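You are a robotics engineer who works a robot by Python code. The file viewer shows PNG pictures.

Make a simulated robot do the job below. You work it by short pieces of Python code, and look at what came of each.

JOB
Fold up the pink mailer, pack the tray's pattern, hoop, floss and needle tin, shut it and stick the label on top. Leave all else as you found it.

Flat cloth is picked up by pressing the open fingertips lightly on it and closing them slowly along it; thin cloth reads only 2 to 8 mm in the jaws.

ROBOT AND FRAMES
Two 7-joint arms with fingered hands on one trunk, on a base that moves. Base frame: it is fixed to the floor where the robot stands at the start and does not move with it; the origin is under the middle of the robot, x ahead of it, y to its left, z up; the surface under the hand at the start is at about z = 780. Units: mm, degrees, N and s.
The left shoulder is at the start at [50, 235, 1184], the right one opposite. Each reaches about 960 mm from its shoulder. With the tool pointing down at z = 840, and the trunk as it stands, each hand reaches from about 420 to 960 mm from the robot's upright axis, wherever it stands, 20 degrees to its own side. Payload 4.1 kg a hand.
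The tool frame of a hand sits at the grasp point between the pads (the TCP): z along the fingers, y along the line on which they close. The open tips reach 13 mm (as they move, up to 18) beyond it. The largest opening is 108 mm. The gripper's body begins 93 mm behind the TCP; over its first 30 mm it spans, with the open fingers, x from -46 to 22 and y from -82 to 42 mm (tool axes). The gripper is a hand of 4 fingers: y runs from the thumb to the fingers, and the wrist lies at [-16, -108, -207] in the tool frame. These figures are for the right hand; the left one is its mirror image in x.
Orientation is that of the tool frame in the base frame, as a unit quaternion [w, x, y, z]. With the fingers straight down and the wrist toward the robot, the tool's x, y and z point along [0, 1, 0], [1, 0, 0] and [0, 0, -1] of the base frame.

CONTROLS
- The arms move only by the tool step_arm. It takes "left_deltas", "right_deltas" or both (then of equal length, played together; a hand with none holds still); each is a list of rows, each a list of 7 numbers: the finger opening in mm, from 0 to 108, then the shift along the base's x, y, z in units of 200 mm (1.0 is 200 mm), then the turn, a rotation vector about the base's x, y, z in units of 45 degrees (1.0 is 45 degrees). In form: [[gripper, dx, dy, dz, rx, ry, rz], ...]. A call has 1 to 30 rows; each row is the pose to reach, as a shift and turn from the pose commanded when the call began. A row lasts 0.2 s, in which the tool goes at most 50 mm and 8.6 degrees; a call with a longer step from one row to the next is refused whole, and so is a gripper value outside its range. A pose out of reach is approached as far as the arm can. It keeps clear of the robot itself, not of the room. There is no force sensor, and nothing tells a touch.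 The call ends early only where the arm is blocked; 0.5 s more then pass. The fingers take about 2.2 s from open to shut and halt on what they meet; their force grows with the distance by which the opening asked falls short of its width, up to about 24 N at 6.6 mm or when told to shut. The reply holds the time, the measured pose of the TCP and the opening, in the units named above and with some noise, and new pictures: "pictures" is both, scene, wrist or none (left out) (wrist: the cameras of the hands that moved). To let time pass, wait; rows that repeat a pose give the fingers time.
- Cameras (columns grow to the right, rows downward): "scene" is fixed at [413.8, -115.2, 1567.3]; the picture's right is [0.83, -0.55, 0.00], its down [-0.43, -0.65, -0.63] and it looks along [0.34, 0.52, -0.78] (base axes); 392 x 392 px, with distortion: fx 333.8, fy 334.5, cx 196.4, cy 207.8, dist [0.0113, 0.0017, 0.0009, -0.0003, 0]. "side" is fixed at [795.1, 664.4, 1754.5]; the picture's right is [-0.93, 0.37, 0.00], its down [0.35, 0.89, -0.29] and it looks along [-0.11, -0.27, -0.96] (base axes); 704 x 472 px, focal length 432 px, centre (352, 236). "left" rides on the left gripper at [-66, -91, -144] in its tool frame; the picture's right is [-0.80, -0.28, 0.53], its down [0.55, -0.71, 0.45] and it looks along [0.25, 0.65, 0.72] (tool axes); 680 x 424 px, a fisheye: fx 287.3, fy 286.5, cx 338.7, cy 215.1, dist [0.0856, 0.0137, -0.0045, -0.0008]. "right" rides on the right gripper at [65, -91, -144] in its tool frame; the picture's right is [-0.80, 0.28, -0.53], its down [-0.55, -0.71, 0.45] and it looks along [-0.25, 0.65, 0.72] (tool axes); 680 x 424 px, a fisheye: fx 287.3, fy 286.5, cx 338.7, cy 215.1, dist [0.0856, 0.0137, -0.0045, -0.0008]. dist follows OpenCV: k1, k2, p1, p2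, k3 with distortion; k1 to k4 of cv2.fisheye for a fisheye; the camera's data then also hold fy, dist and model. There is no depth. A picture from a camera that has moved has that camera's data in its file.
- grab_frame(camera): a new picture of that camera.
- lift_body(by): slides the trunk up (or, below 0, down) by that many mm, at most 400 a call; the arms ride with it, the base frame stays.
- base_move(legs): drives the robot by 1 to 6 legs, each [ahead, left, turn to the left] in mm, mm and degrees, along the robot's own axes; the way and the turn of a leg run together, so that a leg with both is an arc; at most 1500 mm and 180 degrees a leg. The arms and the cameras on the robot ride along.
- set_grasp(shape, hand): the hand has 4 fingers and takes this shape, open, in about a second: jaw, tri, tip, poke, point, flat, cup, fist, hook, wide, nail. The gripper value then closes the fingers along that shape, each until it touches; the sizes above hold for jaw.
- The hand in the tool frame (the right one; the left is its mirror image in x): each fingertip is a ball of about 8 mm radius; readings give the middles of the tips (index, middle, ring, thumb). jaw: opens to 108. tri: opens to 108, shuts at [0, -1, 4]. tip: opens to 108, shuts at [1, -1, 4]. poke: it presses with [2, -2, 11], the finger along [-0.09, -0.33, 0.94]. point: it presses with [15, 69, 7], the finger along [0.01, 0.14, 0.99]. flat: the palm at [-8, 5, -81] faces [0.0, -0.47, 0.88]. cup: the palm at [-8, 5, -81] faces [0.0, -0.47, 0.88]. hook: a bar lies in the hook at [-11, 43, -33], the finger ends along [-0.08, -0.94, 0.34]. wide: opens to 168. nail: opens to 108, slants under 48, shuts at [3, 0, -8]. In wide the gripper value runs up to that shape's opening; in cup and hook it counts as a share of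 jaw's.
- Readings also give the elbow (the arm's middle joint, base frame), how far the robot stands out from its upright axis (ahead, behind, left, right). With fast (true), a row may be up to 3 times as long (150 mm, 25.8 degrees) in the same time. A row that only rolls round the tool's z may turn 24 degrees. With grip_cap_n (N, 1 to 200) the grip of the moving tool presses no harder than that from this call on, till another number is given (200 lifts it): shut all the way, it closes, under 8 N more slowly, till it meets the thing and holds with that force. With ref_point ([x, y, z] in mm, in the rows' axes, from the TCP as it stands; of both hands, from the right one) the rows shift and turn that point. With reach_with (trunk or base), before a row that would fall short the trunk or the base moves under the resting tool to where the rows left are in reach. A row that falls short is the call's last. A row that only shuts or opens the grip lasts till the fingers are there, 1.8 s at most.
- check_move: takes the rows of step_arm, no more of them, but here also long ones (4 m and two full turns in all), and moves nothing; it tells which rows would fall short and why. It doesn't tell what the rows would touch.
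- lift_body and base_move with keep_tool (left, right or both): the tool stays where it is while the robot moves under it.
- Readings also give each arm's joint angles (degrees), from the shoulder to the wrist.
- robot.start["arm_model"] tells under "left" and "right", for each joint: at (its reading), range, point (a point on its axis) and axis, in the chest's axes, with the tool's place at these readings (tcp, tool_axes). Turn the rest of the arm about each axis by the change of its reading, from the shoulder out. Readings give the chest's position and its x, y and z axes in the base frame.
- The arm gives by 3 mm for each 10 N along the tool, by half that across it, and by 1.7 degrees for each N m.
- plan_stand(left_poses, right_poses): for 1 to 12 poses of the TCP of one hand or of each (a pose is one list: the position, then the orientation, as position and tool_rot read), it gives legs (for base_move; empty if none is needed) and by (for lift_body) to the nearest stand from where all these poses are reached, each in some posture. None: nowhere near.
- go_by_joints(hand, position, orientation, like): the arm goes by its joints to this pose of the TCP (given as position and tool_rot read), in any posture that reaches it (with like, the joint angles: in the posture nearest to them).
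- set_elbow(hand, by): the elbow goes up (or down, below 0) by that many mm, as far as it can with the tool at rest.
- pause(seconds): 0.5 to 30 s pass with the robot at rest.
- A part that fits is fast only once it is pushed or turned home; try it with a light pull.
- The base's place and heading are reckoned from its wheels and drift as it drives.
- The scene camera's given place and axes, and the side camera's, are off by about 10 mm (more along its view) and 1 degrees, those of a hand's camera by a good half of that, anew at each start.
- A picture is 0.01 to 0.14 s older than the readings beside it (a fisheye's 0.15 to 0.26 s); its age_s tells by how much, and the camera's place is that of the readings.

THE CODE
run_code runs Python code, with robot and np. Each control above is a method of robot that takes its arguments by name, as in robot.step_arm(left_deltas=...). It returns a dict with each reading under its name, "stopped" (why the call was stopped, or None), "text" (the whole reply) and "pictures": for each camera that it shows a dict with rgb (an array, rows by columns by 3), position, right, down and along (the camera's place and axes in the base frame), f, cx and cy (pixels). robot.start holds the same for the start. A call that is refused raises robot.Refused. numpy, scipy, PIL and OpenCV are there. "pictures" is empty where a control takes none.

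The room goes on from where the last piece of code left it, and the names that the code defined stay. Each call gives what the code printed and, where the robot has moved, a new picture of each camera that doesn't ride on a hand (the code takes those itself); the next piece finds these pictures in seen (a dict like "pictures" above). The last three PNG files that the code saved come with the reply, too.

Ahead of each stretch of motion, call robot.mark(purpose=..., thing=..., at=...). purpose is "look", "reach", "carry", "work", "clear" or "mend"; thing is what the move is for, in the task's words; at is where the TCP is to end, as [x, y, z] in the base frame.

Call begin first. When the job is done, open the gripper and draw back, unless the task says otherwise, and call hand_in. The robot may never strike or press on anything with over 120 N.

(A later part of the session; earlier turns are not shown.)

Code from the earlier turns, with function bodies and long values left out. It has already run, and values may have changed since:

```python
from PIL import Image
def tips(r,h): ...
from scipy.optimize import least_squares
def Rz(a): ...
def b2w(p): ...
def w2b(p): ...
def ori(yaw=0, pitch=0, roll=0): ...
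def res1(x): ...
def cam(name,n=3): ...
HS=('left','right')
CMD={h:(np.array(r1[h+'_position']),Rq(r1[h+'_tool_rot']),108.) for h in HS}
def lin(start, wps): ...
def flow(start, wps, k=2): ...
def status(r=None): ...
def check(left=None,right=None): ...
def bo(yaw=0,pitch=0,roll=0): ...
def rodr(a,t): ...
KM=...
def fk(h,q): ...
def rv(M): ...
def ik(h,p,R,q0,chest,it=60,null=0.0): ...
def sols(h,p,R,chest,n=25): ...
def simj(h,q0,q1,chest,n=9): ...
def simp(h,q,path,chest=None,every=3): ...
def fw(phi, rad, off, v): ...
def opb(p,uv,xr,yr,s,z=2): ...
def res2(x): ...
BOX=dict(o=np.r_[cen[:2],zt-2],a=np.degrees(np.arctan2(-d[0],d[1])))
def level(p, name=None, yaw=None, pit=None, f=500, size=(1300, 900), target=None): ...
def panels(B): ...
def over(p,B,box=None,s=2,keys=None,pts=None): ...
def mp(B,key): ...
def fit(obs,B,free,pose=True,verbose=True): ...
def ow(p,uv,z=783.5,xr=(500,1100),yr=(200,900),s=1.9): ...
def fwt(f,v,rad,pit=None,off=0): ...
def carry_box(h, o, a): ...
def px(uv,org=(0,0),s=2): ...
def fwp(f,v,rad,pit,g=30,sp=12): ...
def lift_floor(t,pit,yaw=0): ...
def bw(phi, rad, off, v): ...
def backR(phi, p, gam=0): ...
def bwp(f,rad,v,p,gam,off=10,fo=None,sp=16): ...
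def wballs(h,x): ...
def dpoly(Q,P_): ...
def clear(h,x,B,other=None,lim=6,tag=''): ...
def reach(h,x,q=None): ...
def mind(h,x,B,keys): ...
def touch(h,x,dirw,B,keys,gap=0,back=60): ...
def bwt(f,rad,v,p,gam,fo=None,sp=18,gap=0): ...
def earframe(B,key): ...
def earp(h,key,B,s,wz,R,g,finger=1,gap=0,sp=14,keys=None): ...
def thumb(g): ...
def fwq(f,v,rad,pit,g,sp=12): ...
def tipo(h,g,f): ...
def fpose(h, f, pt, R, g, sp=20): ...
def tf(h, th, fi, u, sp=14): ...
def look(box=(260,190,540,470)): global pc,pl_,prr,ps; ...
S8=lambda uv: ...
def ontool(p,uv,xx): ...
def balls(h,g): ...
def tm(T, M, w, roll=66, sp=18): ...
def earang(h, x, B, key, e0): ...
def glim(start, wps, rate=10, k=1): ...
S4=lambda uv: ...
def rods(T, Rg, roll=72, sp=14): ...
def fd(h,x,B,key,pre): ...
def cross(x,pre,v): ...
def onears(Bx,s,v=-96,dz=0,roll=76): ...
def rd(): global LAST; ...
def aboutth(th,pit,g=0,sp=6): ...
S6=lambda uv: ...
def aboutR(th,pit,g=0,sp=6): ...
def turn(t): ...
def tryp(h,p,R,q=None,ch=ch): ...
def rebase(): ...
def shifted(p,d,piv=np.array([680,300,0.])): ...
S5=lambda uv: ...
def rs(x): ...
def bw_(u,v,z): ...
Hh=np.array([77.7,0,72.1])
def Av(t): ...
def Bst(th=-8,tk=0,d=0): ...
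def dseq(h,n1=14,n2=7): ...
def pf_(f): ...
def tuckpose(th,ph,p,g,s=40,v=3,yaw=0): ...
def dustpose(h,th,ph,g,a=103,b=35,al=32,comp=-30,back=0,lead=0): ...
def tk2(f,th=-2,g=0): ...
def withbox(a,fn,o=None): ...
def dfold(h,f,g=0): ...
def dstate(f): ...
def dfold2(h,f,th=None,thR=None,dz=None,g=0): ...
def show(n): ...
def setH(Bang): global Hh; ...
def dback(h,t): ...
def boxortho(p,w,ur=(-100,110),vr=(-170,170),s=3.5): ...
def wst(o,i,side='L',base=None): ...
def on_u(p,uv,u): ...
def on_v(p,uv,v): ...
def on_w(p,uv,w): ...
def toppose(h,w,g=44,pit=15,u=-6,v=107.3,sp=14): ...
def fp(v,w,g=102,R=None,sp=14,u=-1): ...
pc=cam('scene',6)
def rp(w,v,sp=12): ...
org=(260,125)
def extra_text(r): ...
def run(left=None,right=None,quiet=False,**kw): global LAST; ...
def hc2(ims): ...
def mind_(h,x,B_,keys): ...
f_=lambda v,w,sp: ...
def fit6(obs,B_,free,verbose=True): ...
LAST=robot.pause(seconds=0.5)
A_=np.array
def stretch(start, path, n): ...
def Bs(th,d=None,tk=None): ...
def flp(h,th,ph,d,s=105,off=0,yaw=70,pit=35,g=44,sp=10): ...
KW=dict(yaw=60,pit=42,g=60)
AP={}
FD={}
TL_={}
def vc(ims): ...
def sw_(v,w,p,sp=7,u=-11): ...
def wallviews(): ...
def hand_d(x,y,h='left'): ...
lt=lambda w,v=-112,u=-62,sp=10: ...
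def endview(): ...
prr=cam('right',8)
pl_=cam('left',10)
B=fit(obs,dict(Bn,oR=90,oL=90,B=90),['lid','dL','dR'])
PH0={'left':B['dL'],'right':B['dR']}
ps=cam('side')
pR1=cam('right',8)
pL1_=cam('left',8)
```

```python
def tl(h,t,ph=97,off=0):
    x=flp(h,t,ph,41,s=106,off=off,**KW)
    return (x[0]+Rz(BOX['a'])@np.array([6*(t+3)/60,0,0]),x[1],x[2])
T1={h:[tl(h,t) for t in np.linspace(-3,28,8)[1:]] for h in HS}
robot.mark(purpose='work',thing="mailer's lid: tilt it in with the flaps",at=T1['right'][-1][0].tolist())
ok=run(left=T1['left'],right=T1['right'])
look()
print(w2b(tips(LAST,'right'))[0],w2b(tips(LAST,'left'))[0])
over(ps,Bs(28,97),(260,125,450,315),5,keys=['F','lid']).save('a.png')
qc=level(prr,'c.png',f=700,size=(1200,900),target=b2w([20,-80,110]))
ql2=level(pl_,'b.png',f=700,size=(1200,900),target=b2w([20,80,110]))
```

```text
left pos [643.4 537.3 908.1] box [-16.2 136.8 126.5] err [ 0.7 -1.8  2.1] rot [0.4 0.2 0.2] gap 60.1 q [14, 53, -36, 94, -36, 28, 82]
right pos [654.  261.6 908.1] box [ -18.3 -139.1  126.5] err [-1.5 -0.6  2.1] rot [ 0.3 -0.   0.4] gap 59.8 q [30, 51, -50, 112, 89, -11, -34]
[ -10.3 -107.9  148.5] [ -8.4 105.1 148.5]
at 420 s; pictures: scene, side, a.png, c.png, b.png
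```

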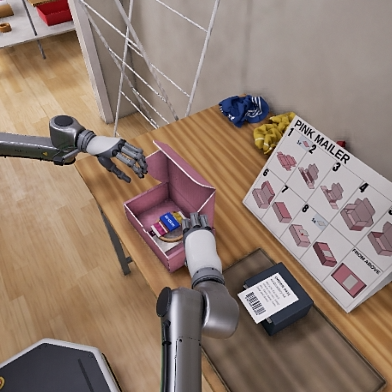

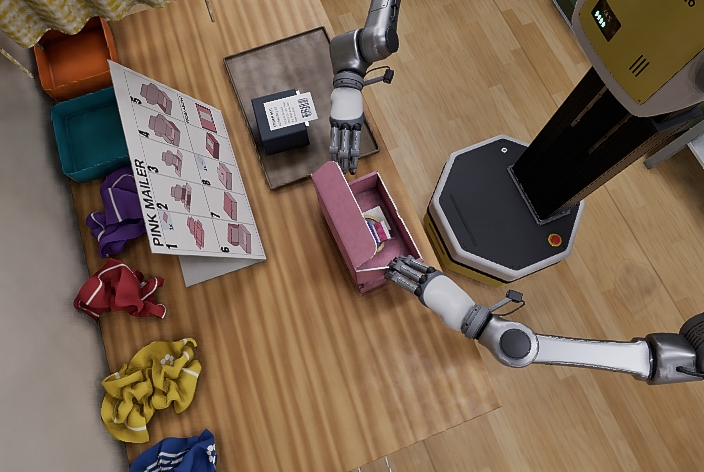

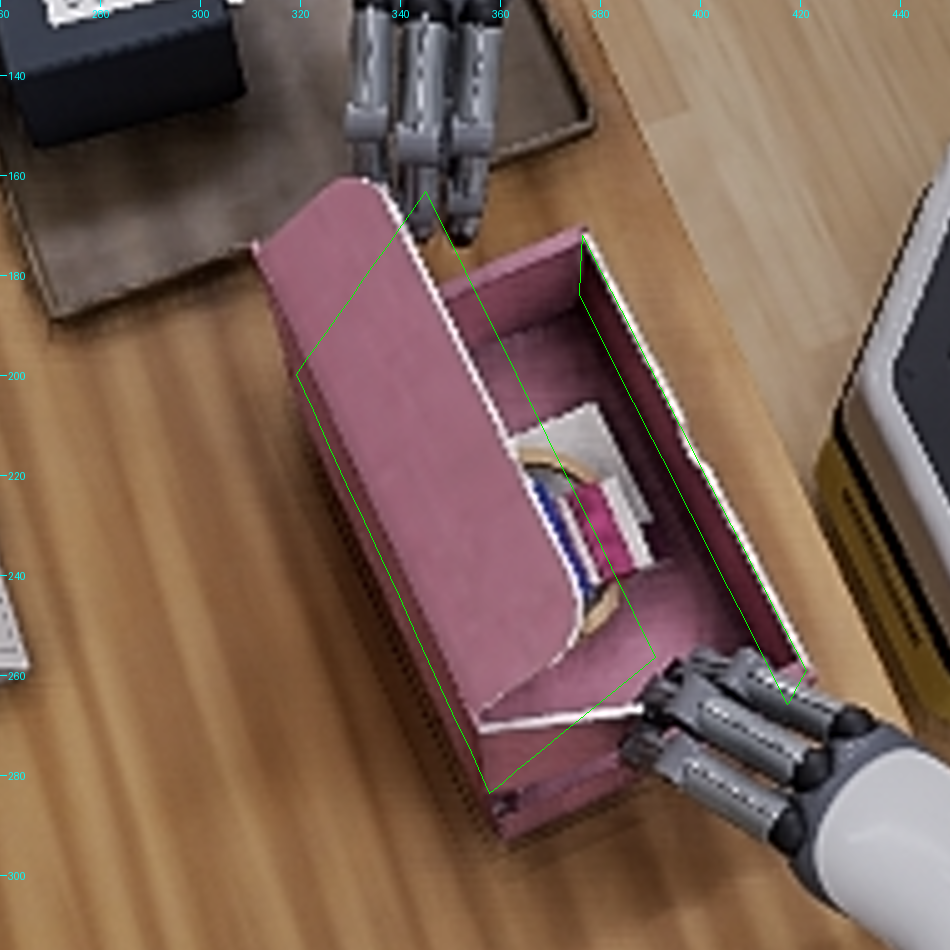

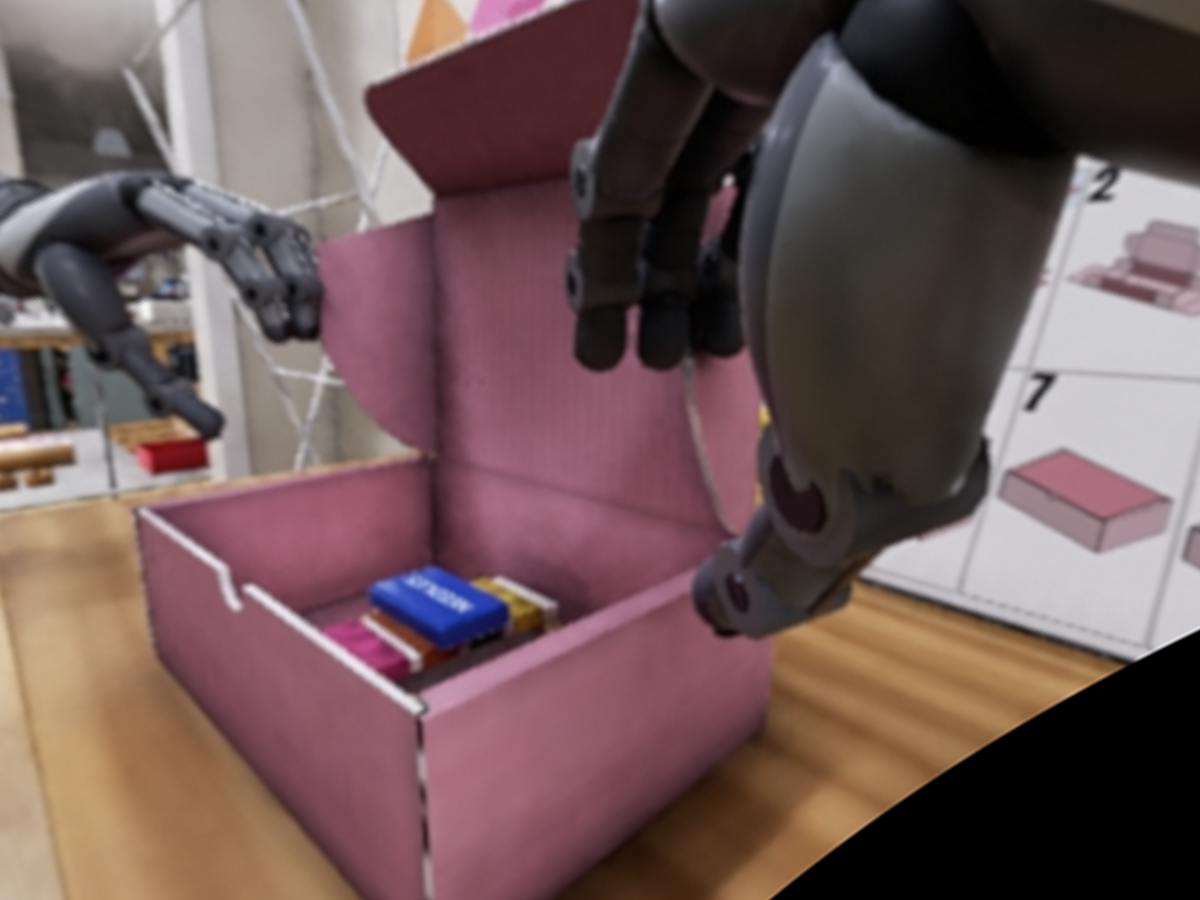

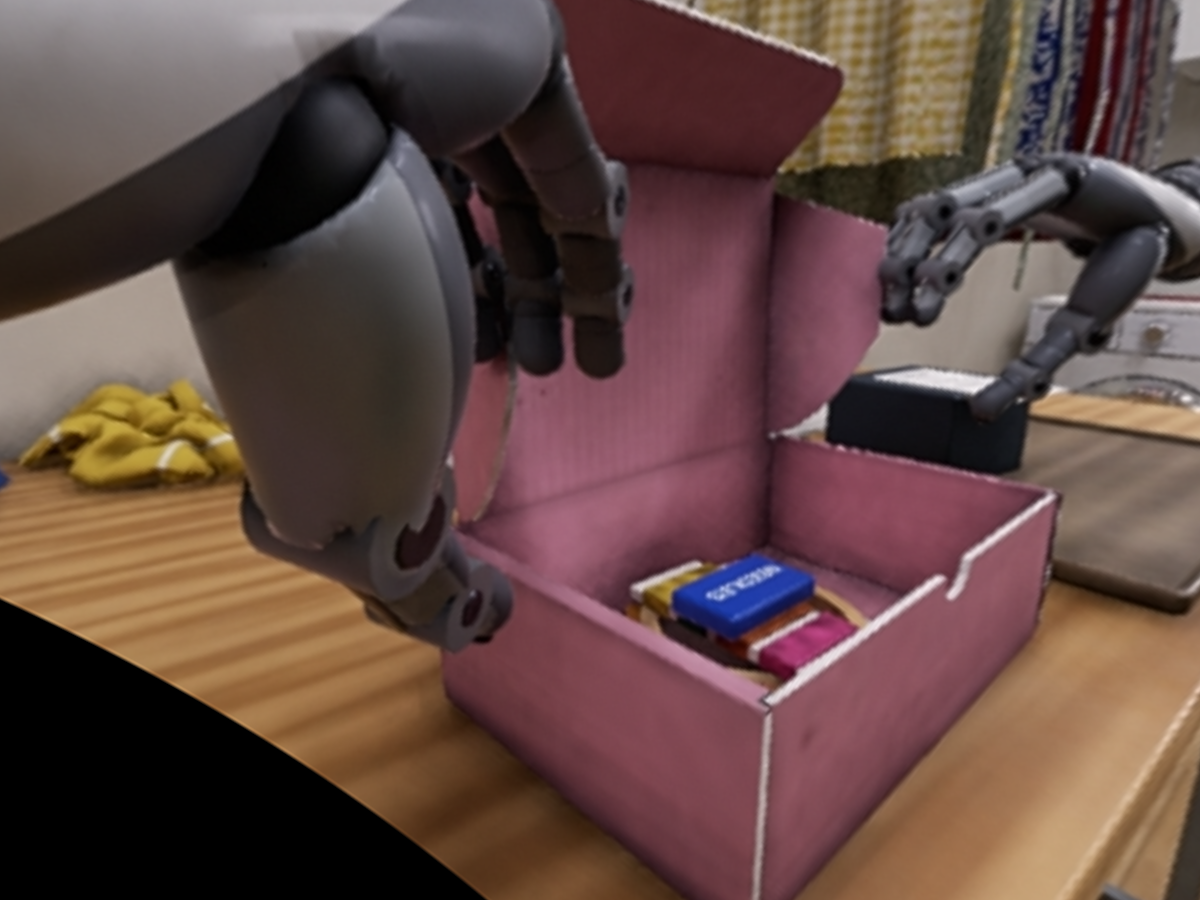

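```python
obs=[(ps,('F',1),px((586,235),org,5)),(ps,('lid',1),px((253,246),org,5)),(ps,('lid',2),px((481,719),org,5)),(ps,('oL',3),px((505,840),org,5)),(ps,('oL',1),px((815,680),org,5)),
     (qc,('F',1),A_([421,708.])),(qc,('F',2),A_([142,513.])),(qc,('lid',2),A_([436,199.])),(ql2,('F',2),A_([770,702.])),(ql2,('F',1),A_([1050,497.])),(ql2,('lid',1),A_([776,181.]))]
B=fit(obs,dict(B,dL=50,dR=50),['lid']);TH0=B['lid']+B['B']-90
def LP(th,b,s,v): 
    t=np.radians(th);return Hh+b*np.array([np.cos(t),0,np.sin(t)])+s*np.array([-np.sin(t),0,np.cos(t)])+np.array([0,v,0])
GC=64
def corner(h,th,ph,d,s,ib,is_,off=0,g=GC,sp=10):
    # thumb on the dust flap at (d,s), index ball at lid coordinates (ib,is_); its v follows from the opening
    sg=1 if h=='left' else -1;p=np.radians(ph)
    T_=LP(th,-d*np.sin(p)+(8.5+off)*np.cos(p),s,sg*(104.5+d*np.cos(p)+(8.5+off)*np.sin(p)))
    I_=LP(th,ib,is_,0);e=tipo(h,g,'i')-tipo(h,g,'t');L=np.linalg.norm(e)
    D=I_-T_;D[1]=-sg*np.sqrt(L*L-D[0]**2-D[2]**2)
    s_=least_squares(lambda x:ori(x[0],x[1])@e-D,[-sg*60,40]);R=bo(*s_.x)
    return (b2w(T_)-R@tipo(h,g,'t'),R,g,sp),s_.x
KC=[(TH0,50,44,110,6,164,6),(TH0,50,44,110,2,163,0),(TH0,74,41,110,-2,161,0),(TH0,97,38,110,-3.7,159.5,0),(10,97,38,110,-3.7,158.3,0),(20,97,38,110,-3,157.7,0),(32,97,38,107,8,148,0),(43,97,37,103,8.7,135,0),(55,97,35,100,8.7,122,0)]
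for k in KC:
    for h in HS:
        x,yp=corner(h,*k);bb=Bs(k[0],k[1])
        print(h,np.round(k[:2]),np.round(yp),'i',np.round(w2b(x[0]+x[1]@tipo(h,GC,'i'))),'t',np.round(w2b(x[0]+x[1]@tipo(h,GC,'t'))),mind_(h,x,bb,['lid','tuck','d'+h[0].upper(),'o'+h[0].upper()]),'wrist w',round(w2b(x[0]+x[1]@A_([0,-108,-207]))[2]))
```

```text
{'o': array([664.3, 401.2, 781.6]), 'a': np.float64(2.611215384184275)} {'F': 91.4, 'B': 90.0, 'eFL': 90.0, 'eFR': 85.8, 'eBL': 90.0, 'lid': -2.6, 'oL': 90.0, 'iL': 180.0, 'eBR': 84.2, 'oR': 90.0, 'iR': 180.0, 'tuck': 51.0, 'dL': 50.0, 'dR': 50.0} 
res [-0.2 -0.6  0.2 -1.  -1.   2.9 -1.4 -0.   0.3 -3.6 -0.4 -3.3  0.8 -6.  -2.4 -1.7  0.1  0.7  2.4 -2.1 -1.1 -2. ]
left [-3. 50.] [-44.  43.] i [ 87.  93. 236.] t [ 55. 144. 183.] {'lid': (12, 'itip'), 'tuck': (10, 'itip'), 'dL': (4, 't2'), 'oL': (105, 'ttip')} wrist w 292
right [-3. 50.] [44. 43.] i [ 87. -93. 236.] t [  55. -144.  183.] {'lid': (12, 'itip'), 'tuck': (10, 'itip'), 'dR': (4, 't2'), 'oR': (105, 'ttip')} wrist w 292
left [-3. 50.] [-45.  42.] i [ 83.  88. 235.] t [ 51. 139. 183.] {'lid': (10, 'itip'), 'tuck': (7, 'itip'), 'dL': (-2, 't2'), 'oL': (104, 'ttip')} wrist w 295
right [-3. 50.] [45. 42.] i [ 83. -88. 235.] t [  51. -139.  183.] {'lid': (10, 'itip'), 'tuck': (7, 'itip'), 'dR': (-2, 't2'), 'oR': (104, 'ttip')} wrist w 295
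left [-3. 74.] [-42.  40.] i [ 79.  73. 233.] t [ 42. 124. 184.] {'lid': (8, 'itip'), 'tuck': (3, 'itip'), 'dL': (-1, 'ttip'), 'oL': (102, 'ttip')} wrist w 302
right [-3. 74.] [42. 40.] i [ 79. -73. 233.] t [  42. -124.  184.] {'lid': (8, 'itip'), 'tuck': (3, 'itip'), 'dR': (-1, 'ttip'), 'oR': (102, 'ttip')} wrist w 302
left [-3. 97.] [-43.  38.] i [ 77.  56. 232.] t [ 40. 108. 184.] {'lid': (7, 'itip'), 'tuck': (1, 'itip'), 'dL': (-1, 'ttip'), 'oL': (102, 'ttip')} wrist w 307
right [-3. 97.] [43. 38.] i [ 77. -56. 232.] t [  40. -108.  184.] {'lid': (7, 'itip'), 'tuck': (1, 'itip'), 'dR': (-1, 'ttip'), 'oR': (102, 'ttip')} wrist w 307
left [10 97] [-51.  44.] i [ 43.  55. 227.] t [ 17. 108. 174.] {'lid': (6, 'itip'), 'tuck': (0, 'itip'), 'dL': (-1, 'ttip'), 'oL': (92, 'ttip')} wrist w 279
right [10 97] [51. 44.] i [ 43. -55. 227.] t [  17. -108.  174.] {'lid': (6, 'itip'), 'tuck': (0, 'itip'), 'dR': (-1, 'ttip'), 'oR': (92, 'ttip')} wrist w 279
left [20 97] [-58.  47.] i [ 17.  55. 219.] t [ -0. 108. 162.] {'lid': (5, 'itip'), 'tuck': (0, 'itip'), 'dL': (-1, 'ttip'), 'oL': (80, 'ttip')} wrist w 255
right [20 97] [58. 47.] i [ 17. -55. 219.] t [  -0. -108.  162.] {'lid': (5, 'itip'), 'tuck': (0, 'itip'), 'dR': (-1, 'ttip'), 'oR': (80, 'ttip')} wrist w 255
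left [32 97] [-56.  50.] i [  2.  58. 202.] t [-16. 108. 142.] {'lid': (0, 'itip'), 'tuck': (0, 'itip'), 'dL': (-1, 'ttip'), 'oL': (60, 'ttip')} wrist w 226
right [32 97] [56. 50.] i [  2. -58. 202.] t [ -16. -108.  142.] {'lid': (0, 'itip'), 'tuck': (0, 'itip'), 'dR': (-1, 'ttip'), 'oR': (60, 'ttip')} wrist w 226
left [43 97] [-65.  45.] i [-12.  52. 177.] t [-24. 108. 122.] {'lid': (0, 'itip'), 'tuck': (3, 'i2'), 'dL': (-1, 'ttip'), 'oL': (40, 'ttip')} wrist w 222
right [43 97] [65. 45.] i [-12. -52. 177.] t [ -24. -108.  122.] {'lid': (0, 'itip'), 'tuck': (3, 'i2'), 'dR': (-1, 'ttip'), 'oR': (40, 'ttip')} wrist w 222
left [55 97] [-71.  39.] i [-21.  46. 149.] t [-28. 109. 100.] {'lid': (0, 'itip'), 'tuck': (13, 'i2'), 'dL': (-1, 'ttip'), 'oL': (19, 'ttip')} wrist w 220
right [55 97] [71. 39.] i [-21. -46. 149.] t [ -28. -109.  100.] {'lid': (0, 'itip'), 'tuck': (13, 'i2'), 'dR': (-1, 'ttip'), 'oR': (19, 'ttip')} wrist w 220
at 420 s; pictures: none, as the robot has not moved
```

```python
import inspect
look()
print(status())
print(KC)
print(B)
```

```text
left pos [643.4 537.3 908.1] box [-14.7 136.9 126.5] err [ 0.7 -1.8  2.1] rot [0.4 0.2 0.2] gap 60.1 q [14, 53, -36, 94, -36, 28, 82]
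right pos [654.  261.6 908.1] box [ -16.6 -139.   126.5] err [-1.5 -0.6  2.1] rot [ 0.3 -0.   0.4] gap 59.8 q [30, 51, -50, 112, 89, -11, -34]
None
[(np.float64(-2.551534711653659), 50, 44, 110, 6, 164, 6), (np.float64(-2.551534711653659), 50, 44, 110, 2, 163, 0), (np.float64(-2.551534711653659), 74, 41, 110, -2, 161, 0), (np.float64(-2.551534711653659), 97, 38, 110, -3.7, 159.5, 0), (10, 97, 38, 110, -3.7, 158.3, 0), (20, 97, 38, 110, -3, 157.7, 0), (32, 97, 38, 107, 8, 148, 0), (43, 97, 37, 103, 8.7, 135, 0), (55, 97, 35, 100, 8.7, 122, 0)]
{'F': np.float64(91.42868571417843), 'B': 90, 'eFL': 90, 'eFR': np.float64(85.82020342379883), 'eBL': 90, 'lid': np.float64(-2.5515347116536646), 'oL': 90, 'iL': 180, 'eBR': np.float64(84.20805722582804), 'oR': 90, 'iR': 180, 'tuck': np.float64(51.00605485800448), 'dL': 50, 'dR': 50}
at 420 s; pictures: none, as the robot has not moved
```

```python
from PIL import Image
Image.fromarray(ps['rgb']).resize((1408,944),Image.LANCZOS).save('a.png')
Image.fromarray(pc['rgb']).resize((1176,1176),Image.LANCZOS).save('b.png')
```

```text
at 420 s; pictures: a.png, b.png
```

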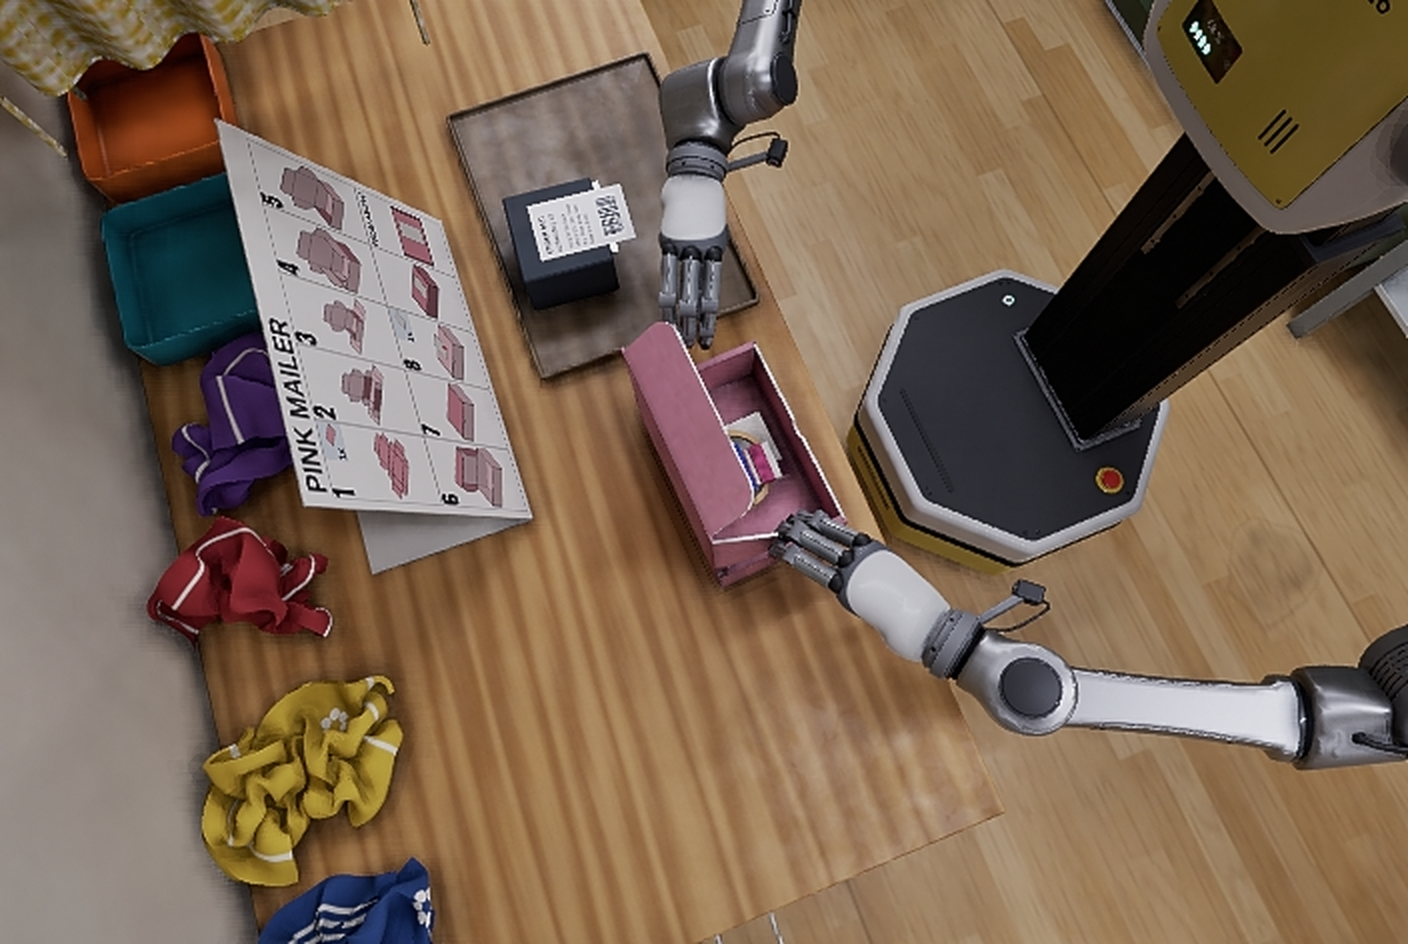

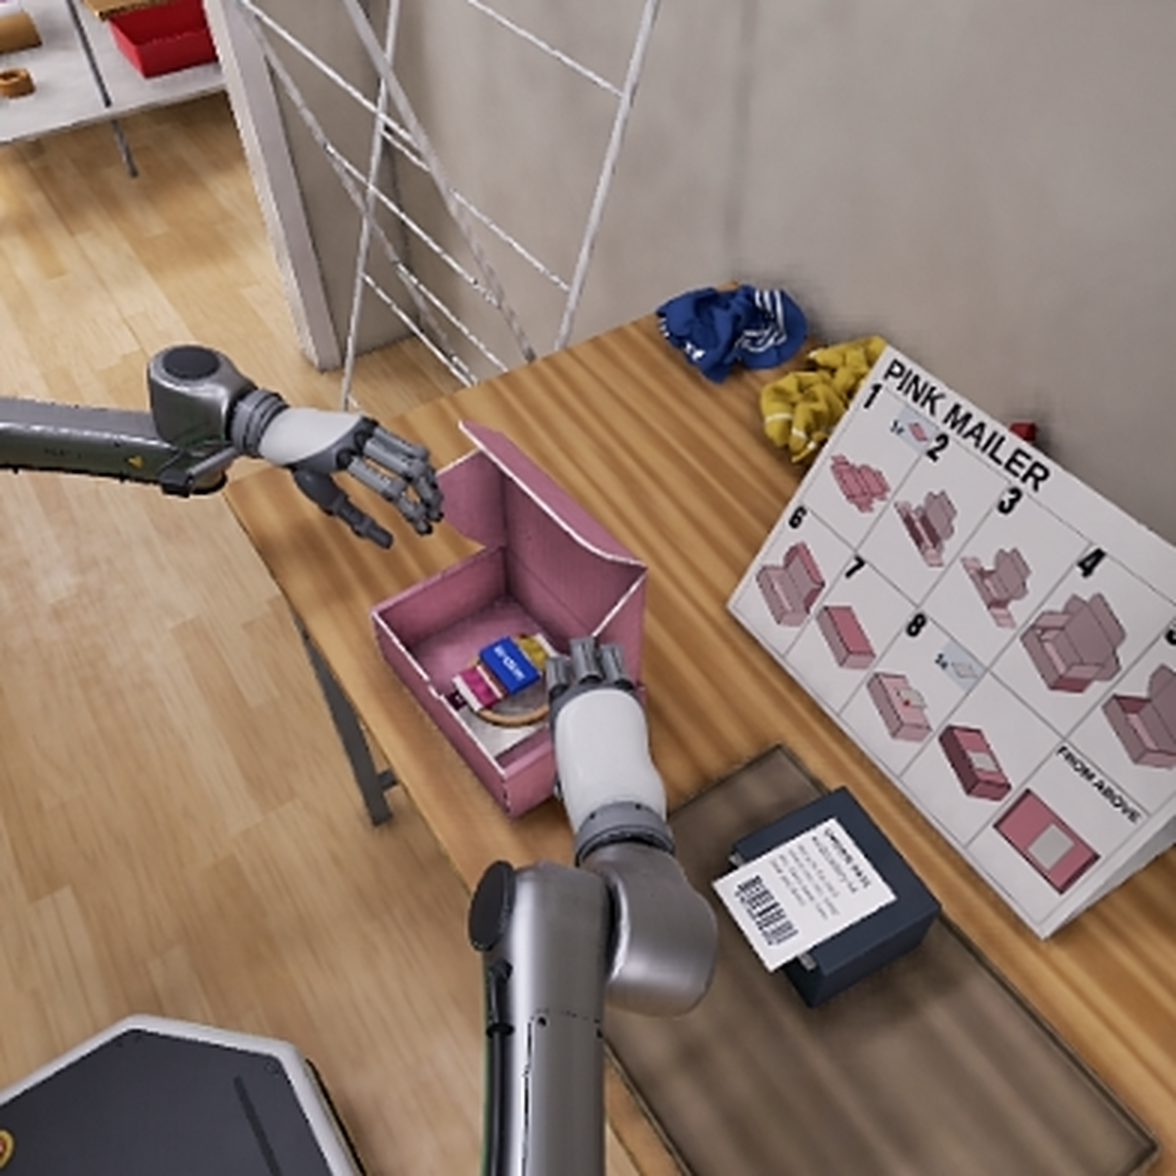

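```python
KP={}
for h in('left','right'):
    KP[h]=[]
    for k in KC:
        x,yp=corner(h,*k);KP[h].append(x)
        print(h,np.round(k[:2]),np.round(yp),'TCP',np.round(w2b(x[0])),'i',np.round(w2b(x[0]+x[1]@tipo(h,x[2],'i'))),'t',np.round(w2b(x[0]+x[1]@tipo(h,x[2],'t'))))
    print(np.round(w2b(tips(LAST,h))))
```

```text
left [-3. 50.] [-44.  43.] TCP [ 71. 122. 212.] i [ 87.  93. 236.] t [ 55. 144. 183.]
left [-3. 50.] [-45.  42.] TCP [ 67. 116. 212.] i [ 83.  88. 235.] t [ 51. 139. 183.]
left [-3. 74.] [-42.  40.] TCP [ 61. 102. 211.] i [ 79.  73. 233.] t [ 42. 124. 184.]
left [-3. 97.] [-43.  38.] TCP [ 59.  85. 211.] i [ 77.  56. 232.] t [ 40. 108. 184.]
left [10 97] [-51.  44.] TCP [ 30.  85. 203.] i [ 43.  55. 227.] t [ 17. 108. 174.]
left [20 97] [-58.  47.] TCP [  9.  85. 194.] i [ 17.  55. 219.] t [ -0. 108. 162.]
left [32 97] [-56.  50.] TCP [ -6.  86. 175.] i [  2.  58. 202.] t [-16. 108. 142.]
left [43 97] [-65.  45.] TCP [-17.  83. 152.] i [-12.  52. 177.] t [-24. 108. 122.]
left [55 97] [-71.  39.] TCP [-23.  80. 128.] i [-21.  46. 149.] t [-28. 109. 100.]
[[ -7. 105. 148.]
 [  9. 115. 149.]
 [ 24. 127. 152.]
 [-24. 162.  99.]]
right [-3. 50.] [44. 43.] TCP [  71. -122.  212.] i [ 87. -93. 236.] t [  55. -144.  183.]
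right [-3. 50.] [45. 42.] TCP [  67. -116.  212.] i [ 83. -88. 235.] t [  51. -139.  183.]
right [-3. 74.] [42. 40.] TCP [  61. -102.  211.] i [ 79. -73. 233.] t [  42. -124.  184.]
right [-3. 97.] [43. 38.] TCP [ 59. -85. 211.] i [ 77. -56. 232.] t [  40. -108.  184.]
right [10 97] [51. 44.] TCP [ 30. -85. 203.] i [ 43. -55. 227.] t [  17. -108.  174.]
right [20 97] [58. 47.] TCP [  9. -85. 194.] i [ 17. -55. 219.] t [  -0. -108.  162.]
right [32 97] [56. 50.] TCP [ -6. -86. 175.] i [  2. -58. 202.] t [ -16. -108.  142.]
right [43 97] [65. 45.] TCP [-17. -83. 152.] i [-12. -52. 177.] t [ -24. -108.  122.]
right [55 97] [71. 39.] TCP [-23. -80. 128.] i [-21. -46. 149.] t [ -28. -109.  100.]
[[  -9. -108.  148.]
 [   7. -117.  149.]
 [  22. -128.  151.]
 [ -25. -164.   99.]]
at 420 s; pictures: none, as the robot has not moved
```

```python
def appr(h):
    sg=1 if h=='left' else -1
    W=[fpose(h,'i',A_([-4,sg*130,165.]),bo(-sg*58,42),61,14),
       fpose(h,'i',A_([2,sg*136,208.]),bo(-sg*54,42),62,22),
       fpose(h,'i',A_([36,sg*130,238.]),bo(-sg*49,43),64,22),
       fpose(h,'i',A_([76,sg*113,244.]),bo(-sg*45,43),64,18),
       KP[h][0][:3]+(10,)]
    return flow(CMD[h],W,1)
PL,PR=appr('left'),appr('right')
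n=max(len(PL),len(PR));PL=stretch(CMD['left'],PL,n);PR=stretch(CMD['right'],PR,n)
for i in range(n):
    print(i,np.round(w2b(PL[i][0]+PL[i][1]@tipo('left',PL[i][2],'i'))),mind_('left',PL[i],Bs(TH0,50),['dL','tuck','lid']),mind_('right',PR[i],Bs(TH0,50),['dR','tuck','lid']))
FL=PL+lin(PL[-1],KP['left'][1:]);FR=PR+lin(PR[-1],KP['right'][1:])
check(FL,FR)
print([k for k in LAST.keys()])
```

```text
0 [ -7. 115. 152.] {'dL': (0, 'r2'), 'tuck': (63, 'm1'), 'lid': (53, 'rtip')} {'dR': (0, 'r2'), 'tuck': (62, 'm1'), 'lid': (53, 'rtip')}
1 [ -5. 123. 159.] {'dL': (-4, 'rtip'), 'tuck': (62, 'm1'), 'lid': (56, 'rtip')} {'dR': (-4, 'rtip'), 'tuck': (62, 'm1'), 'lid': (56, 'rtip')}
2 [ -4. 129. 169.] {'dL': (-2, 'rtip'), 'tuck': (61, 'm1'), 'lid': (60, 'rtip')} {'dR': (-2, 'rtip'), 'tuck': (61, 'm1'), 'lid': (60, 'rtip')}
3 [ -1. 133. 187.] {'dL': (2, 'rtip'), 'tuck': (56, 'm1'), 'lid': (62, 'rtip')} {'dR': (2, 'rtip'), 'tuck': (56, 'm1'), 'lid': (62, 'rtip')}
4 [  5. 134. 206.] {'dL': (11, 'mtip'), 'tuck': (47, 'm2'), 'lid': (61, 'rtip')} {'dR': (11, 'mtip'), 'tuck': (47, 'm2'), 'lid': (61, 'rtip')}
5 [ 19. 133. 223.] {'dL': (22, 'mtip'), 'tuck': (38, 'm2'), 'lid': (53, 'mtip')} {'dR': (22, 'mtip'), 'tuck': (38, 'm2'), 'lid': (53, 'mtip')}
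6 [ 35. 129. 235.] {'dL': (30, 'mtip'), 'tuck': (24, 'itip'), 'lid': (43, 'mtip')} {'dR': (30, 'mtip'), 'tuck': (24, 'itip'), 'lid': (43, 'mtip')}
7 [ 49. 124. 240.] {'dL': (25, 'ttip'), 'tuck': (15, 'itip'), 'lid': (35, 'mtip')} {'dR': (25, 'ttip'), 'tuck': (15, 'itip'), 'lid': (35, 'mtip')}
8 [ 63. 119. 242.] {'dL': (16, 'ttip'), 'tuck': (11, 'itip'), 'lid': (25, 'itip')} {'dR': (16, 'ttip'), 'tuck': (11, 'itip'), 'lid': (25, 'itip')}
9 [ 74. 113. 243.] {'dL': (12, 'ttip'), 'tuck': (11, 'itip'), 'lid': (20, 'itip')} {'dR': (12, 'ttip'), 'tuck': (11, 'itip'), 'lid': (20, 'itip')}
10 [ 80. 106. 241.] {'dL': (11, 't2'), 'tuck': (10, 'itip'), 'lid': (16, 'itip')} {'dR': (11, 't2'), 'tuck': (10, 'itip'), 'lid': (16, 'itip')}
11 [ 84. 100. 239.] {'dL': (7, 't2'), 'tuck': (10, 'itip'), 'lid': (13, 'itip')} {'dR': (7, 't2'), 'tuck': (10, 'itip'), 'lid': (13, 'itip')}
12 [ 87.  93. 236.] {'dL': (4, 't2'), 'tuck': (10, 'itip'), 'lid': (12, 'itip')} {'dR': (4, 't2'), 'tuck': (10, 'itip'), 'lid': (12, 'itip')}
33 rows: every row is in reach
left fingertips at the last pose, as now bent (base frame): [[641.0, 445.0, 932.0], [658.0, 452.0, 932.0], [674.0, 461.0, 936.0], [631.0, 505.0, 885.0]]
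right fingertips at the last pose, as now bent (base frame): [[643.0, 354.0, 932.0], [662.0, 349.0, 932.0], [678.0, 342.0, 934.0], [639.0, 294.0, 885.0]]
['stopped', 'text', 'time_s', 'left_position', 'left_tool_rot', 'left_finger_gap', 'left_shape', 'left_fingertips', 'left_joint angles', 'left_elbow', 'right_position', 'right_tool_rot', 'right_finger_gap', 'right_shape', 'right_fingertips', 'right_joint angles', 'right_elbow', "left joints allow a turn about the tool's z of", "right joints allow a turn about the tool's z of", 'trunk travel left (down, up)', 'robot x, y, heading', 'stands out', 'chest position', 'chest axes', 'pictures']
at 420 s; pictures: scene, side
```

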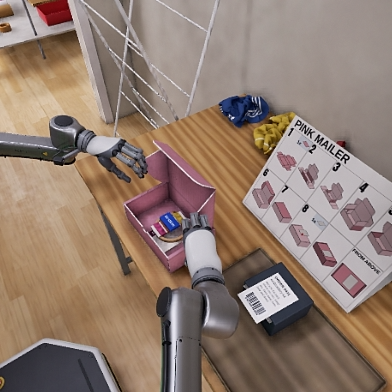

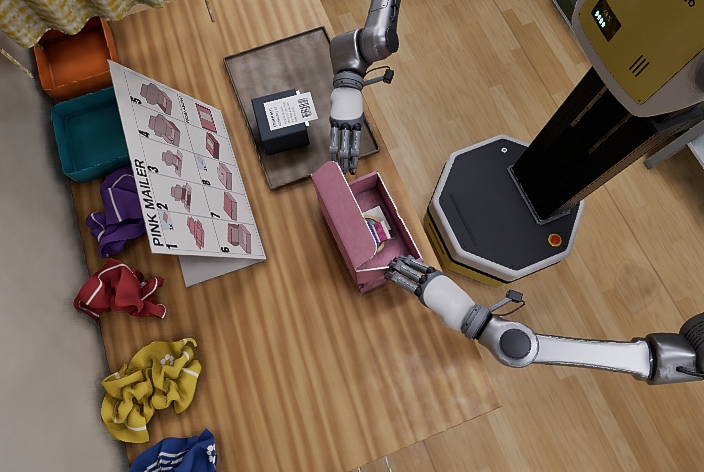

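```python
robot.mark(purpose="mend",thing="lid of the pink mailer",at=np.round(PR[-1][0]).tolist())
run(PL,PR)
look()
Bq=Bs(TH0,50)
im=over(ps,Bq,(280,125,450,315),5,['lid','tuck','dL','dR','F'],pts=list(tips(LAST,'left'))+list(tips(LAST,'right')))
im2=over(pc,Bq,(100,110,250,290),5,['lid','tuck','dL','dR','F'],pts=list(tips(LAST,'left'))+list(tips(LAST,'right')))
hc2([im,im2]).save('a.png')
hc2([over(pl_,Bq,None,1.3,['lid','tuck','dL','dR']),over(prr,Bq,None,1.3,['lid','tuck','dL','dR'])]).save('b.png')
print(np.round(w2b(tips(LAST,'left'))),np.round(w2b(tips(LAST,'right'))))
```

```text
left pos [729.7 524.1 995.3] box [ 70.9 119.8 213.7] err [-0.1 -1.9  1.4] rot [ 0.1 -0.  -0.2] gap 63.6 q [29, 59, -46, 99, -35, 3, 97]
right pos [739.5 283.  994.4] box [  69.7 -121.5  212.8] err [-1.4  0.1  0.5] rot [ 0.3 -0.3  0.4] gap 62.6 q [28, 31, -32, 110, 40, -31, 4]
[[ 88.  91. 237.]
 [100. 105. 237.]
 [112. 119. 241.]
 [ 54. 142. 185.]] [[  86.  -93.  236.]
 [ 100. -106.  237.]
 [ 111. -121.  239.]
 [  53. -144.  183.]]
at 423 s; pictures: scene, side, a.png, b.png
```

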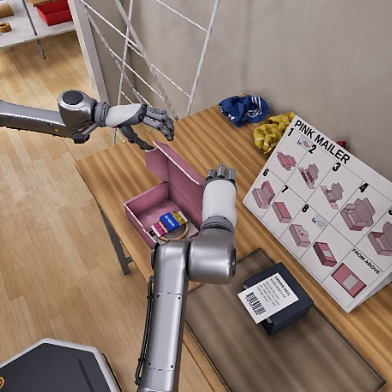

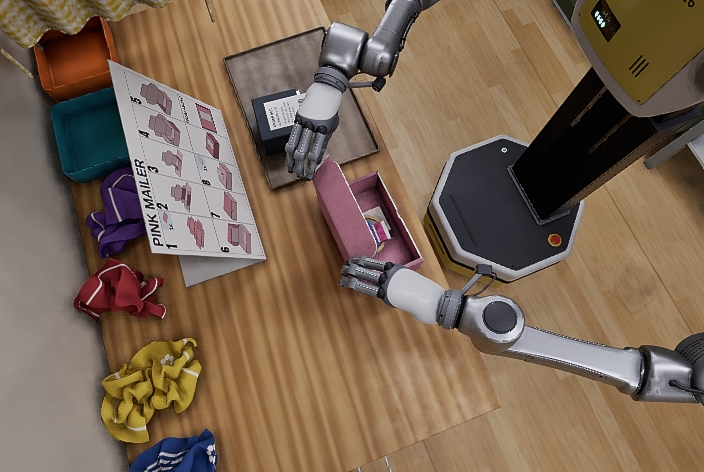

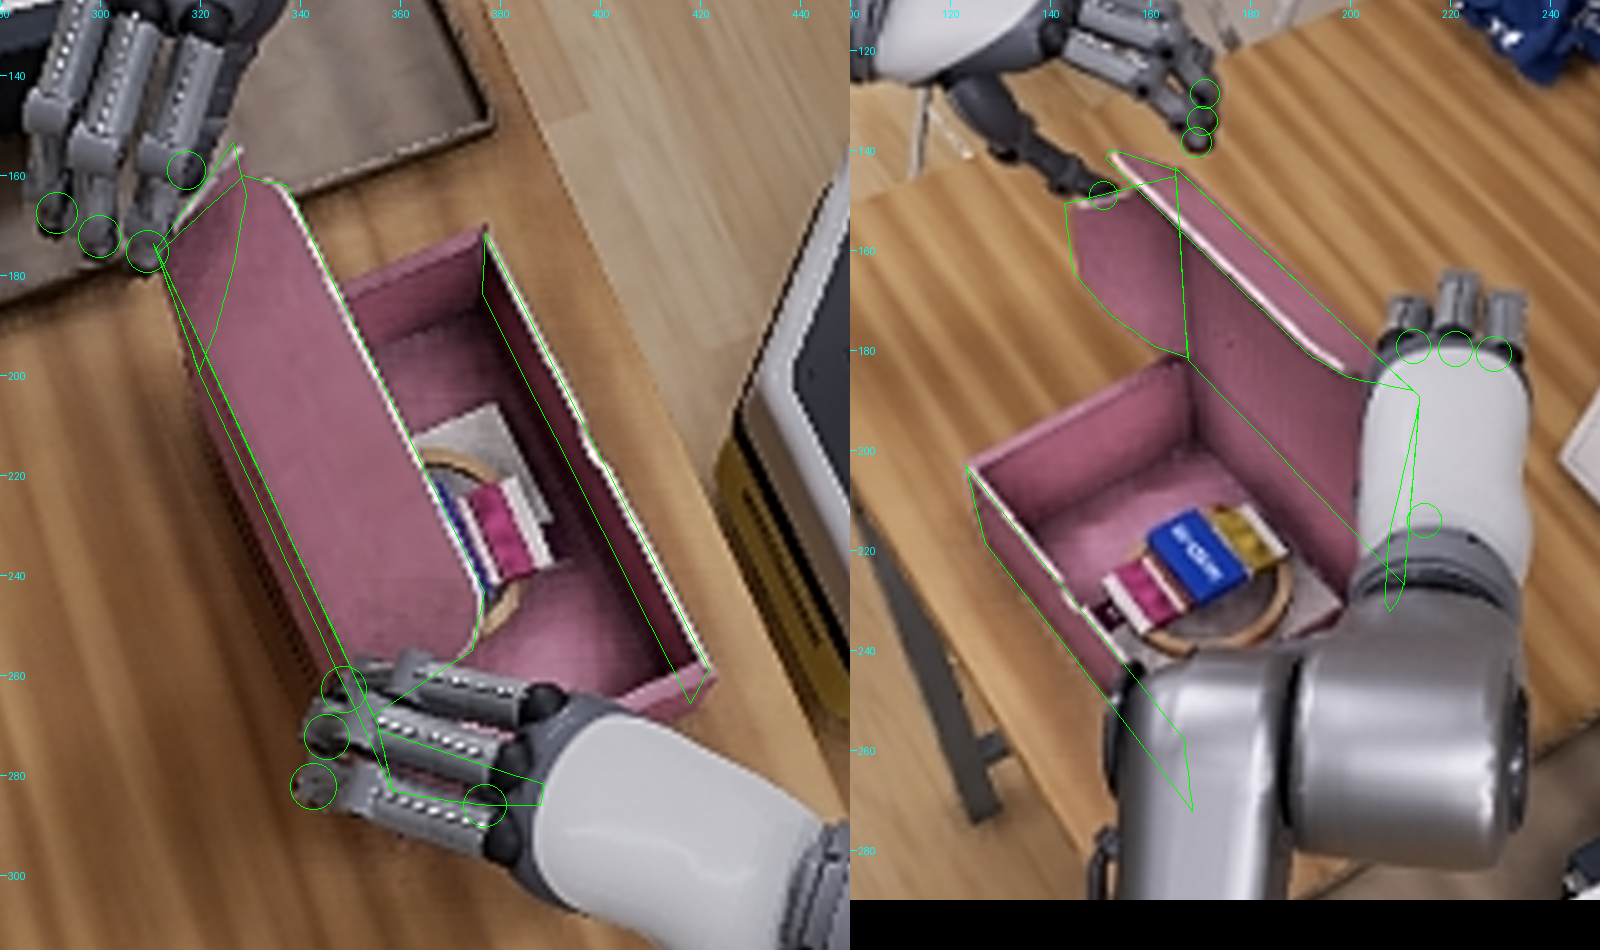

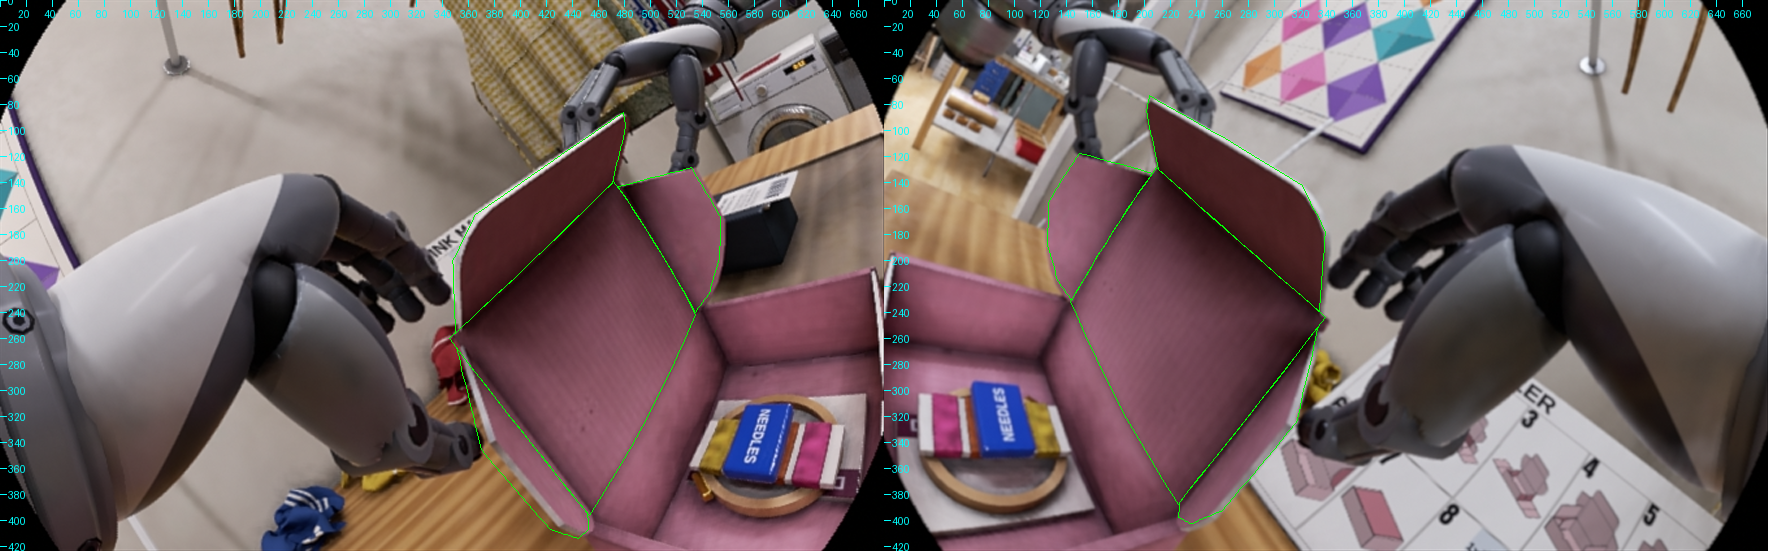

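```python
OFF={'left':A_([0,1.9,-1.4]),'right':A_([1.2,0,-0.5])}
def cp(h,k,sp=9):
    x,_=corner(h,*k);return (x[0]+OFF[h],x[1],x[2],sp)
PL=flow(CMD['left'],[cp('left',k) for k in KC[1:6]],1);PR=flow(CMD['right'],[cp('right',k) for k in KC[1:6]],1)
n=max(len(PL),len(PR));PL=stretch(CMD['left'],PL,n);PR=stretch(CMD['right'],PR,n);print(n)
robot.mark(purpose="work",thing="dust flaps and lid of the pink mailer",at=np.round(PR[-1][0]).tolist())
run(PL,PR)
def show(Bq,keys=('lid','tuck','dL','dR','F')):
    look();T_=list(tips(LAST,'left'))+list(tips(LAST,'right'))
    hc2([over(ps,Bq,(280,125,450,315),5,keys,pts=T_),over(pc,Bq,(100,110,250,290),5,keys,pts=T_)]).save('a.png')
    hc2([over(pl_,Bq,None,1.3,keys),over(prr,Bq,None,1.3,keys)]).save('b.png')
    print(np.round(w2b(tips(LAST,'left'))).tolist(),np.round(w2b(tips(LAST,'right'))).tolist())
show(Bs(20,97))
```

```text
12
left pos [669.2 488.1 976.8] box [  8.9  86.6 195.2] err [-0.7 -0.1  3.1] rot [0.2 0.1 0.2] gap 64.7 q [20, 52, -37, 98, -38, 21, 89]
right pos [676.5 315.7 978.1] box [  8.3 -86.  196.5] err [-2.3 -1.3  3.5] rot [ 0.  -0.2 -0.1] gap 64.6 q [30, 42, -44, 114, 60, -16, -9]
[[18.0, 55.0, 222.0], [33.0, 66.0, 221.0], [47.0, 78.0, 224.0], [-1.0, 109.0, 165.0]] [[17.0, -55.0, 223.0], [33.0, -65.0, 223.0], [47.0, -77.0, 225.0], [-2.0, -110.0, 166.0]]
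at 426 s; pictures: scene, side, a.png, b.png
```

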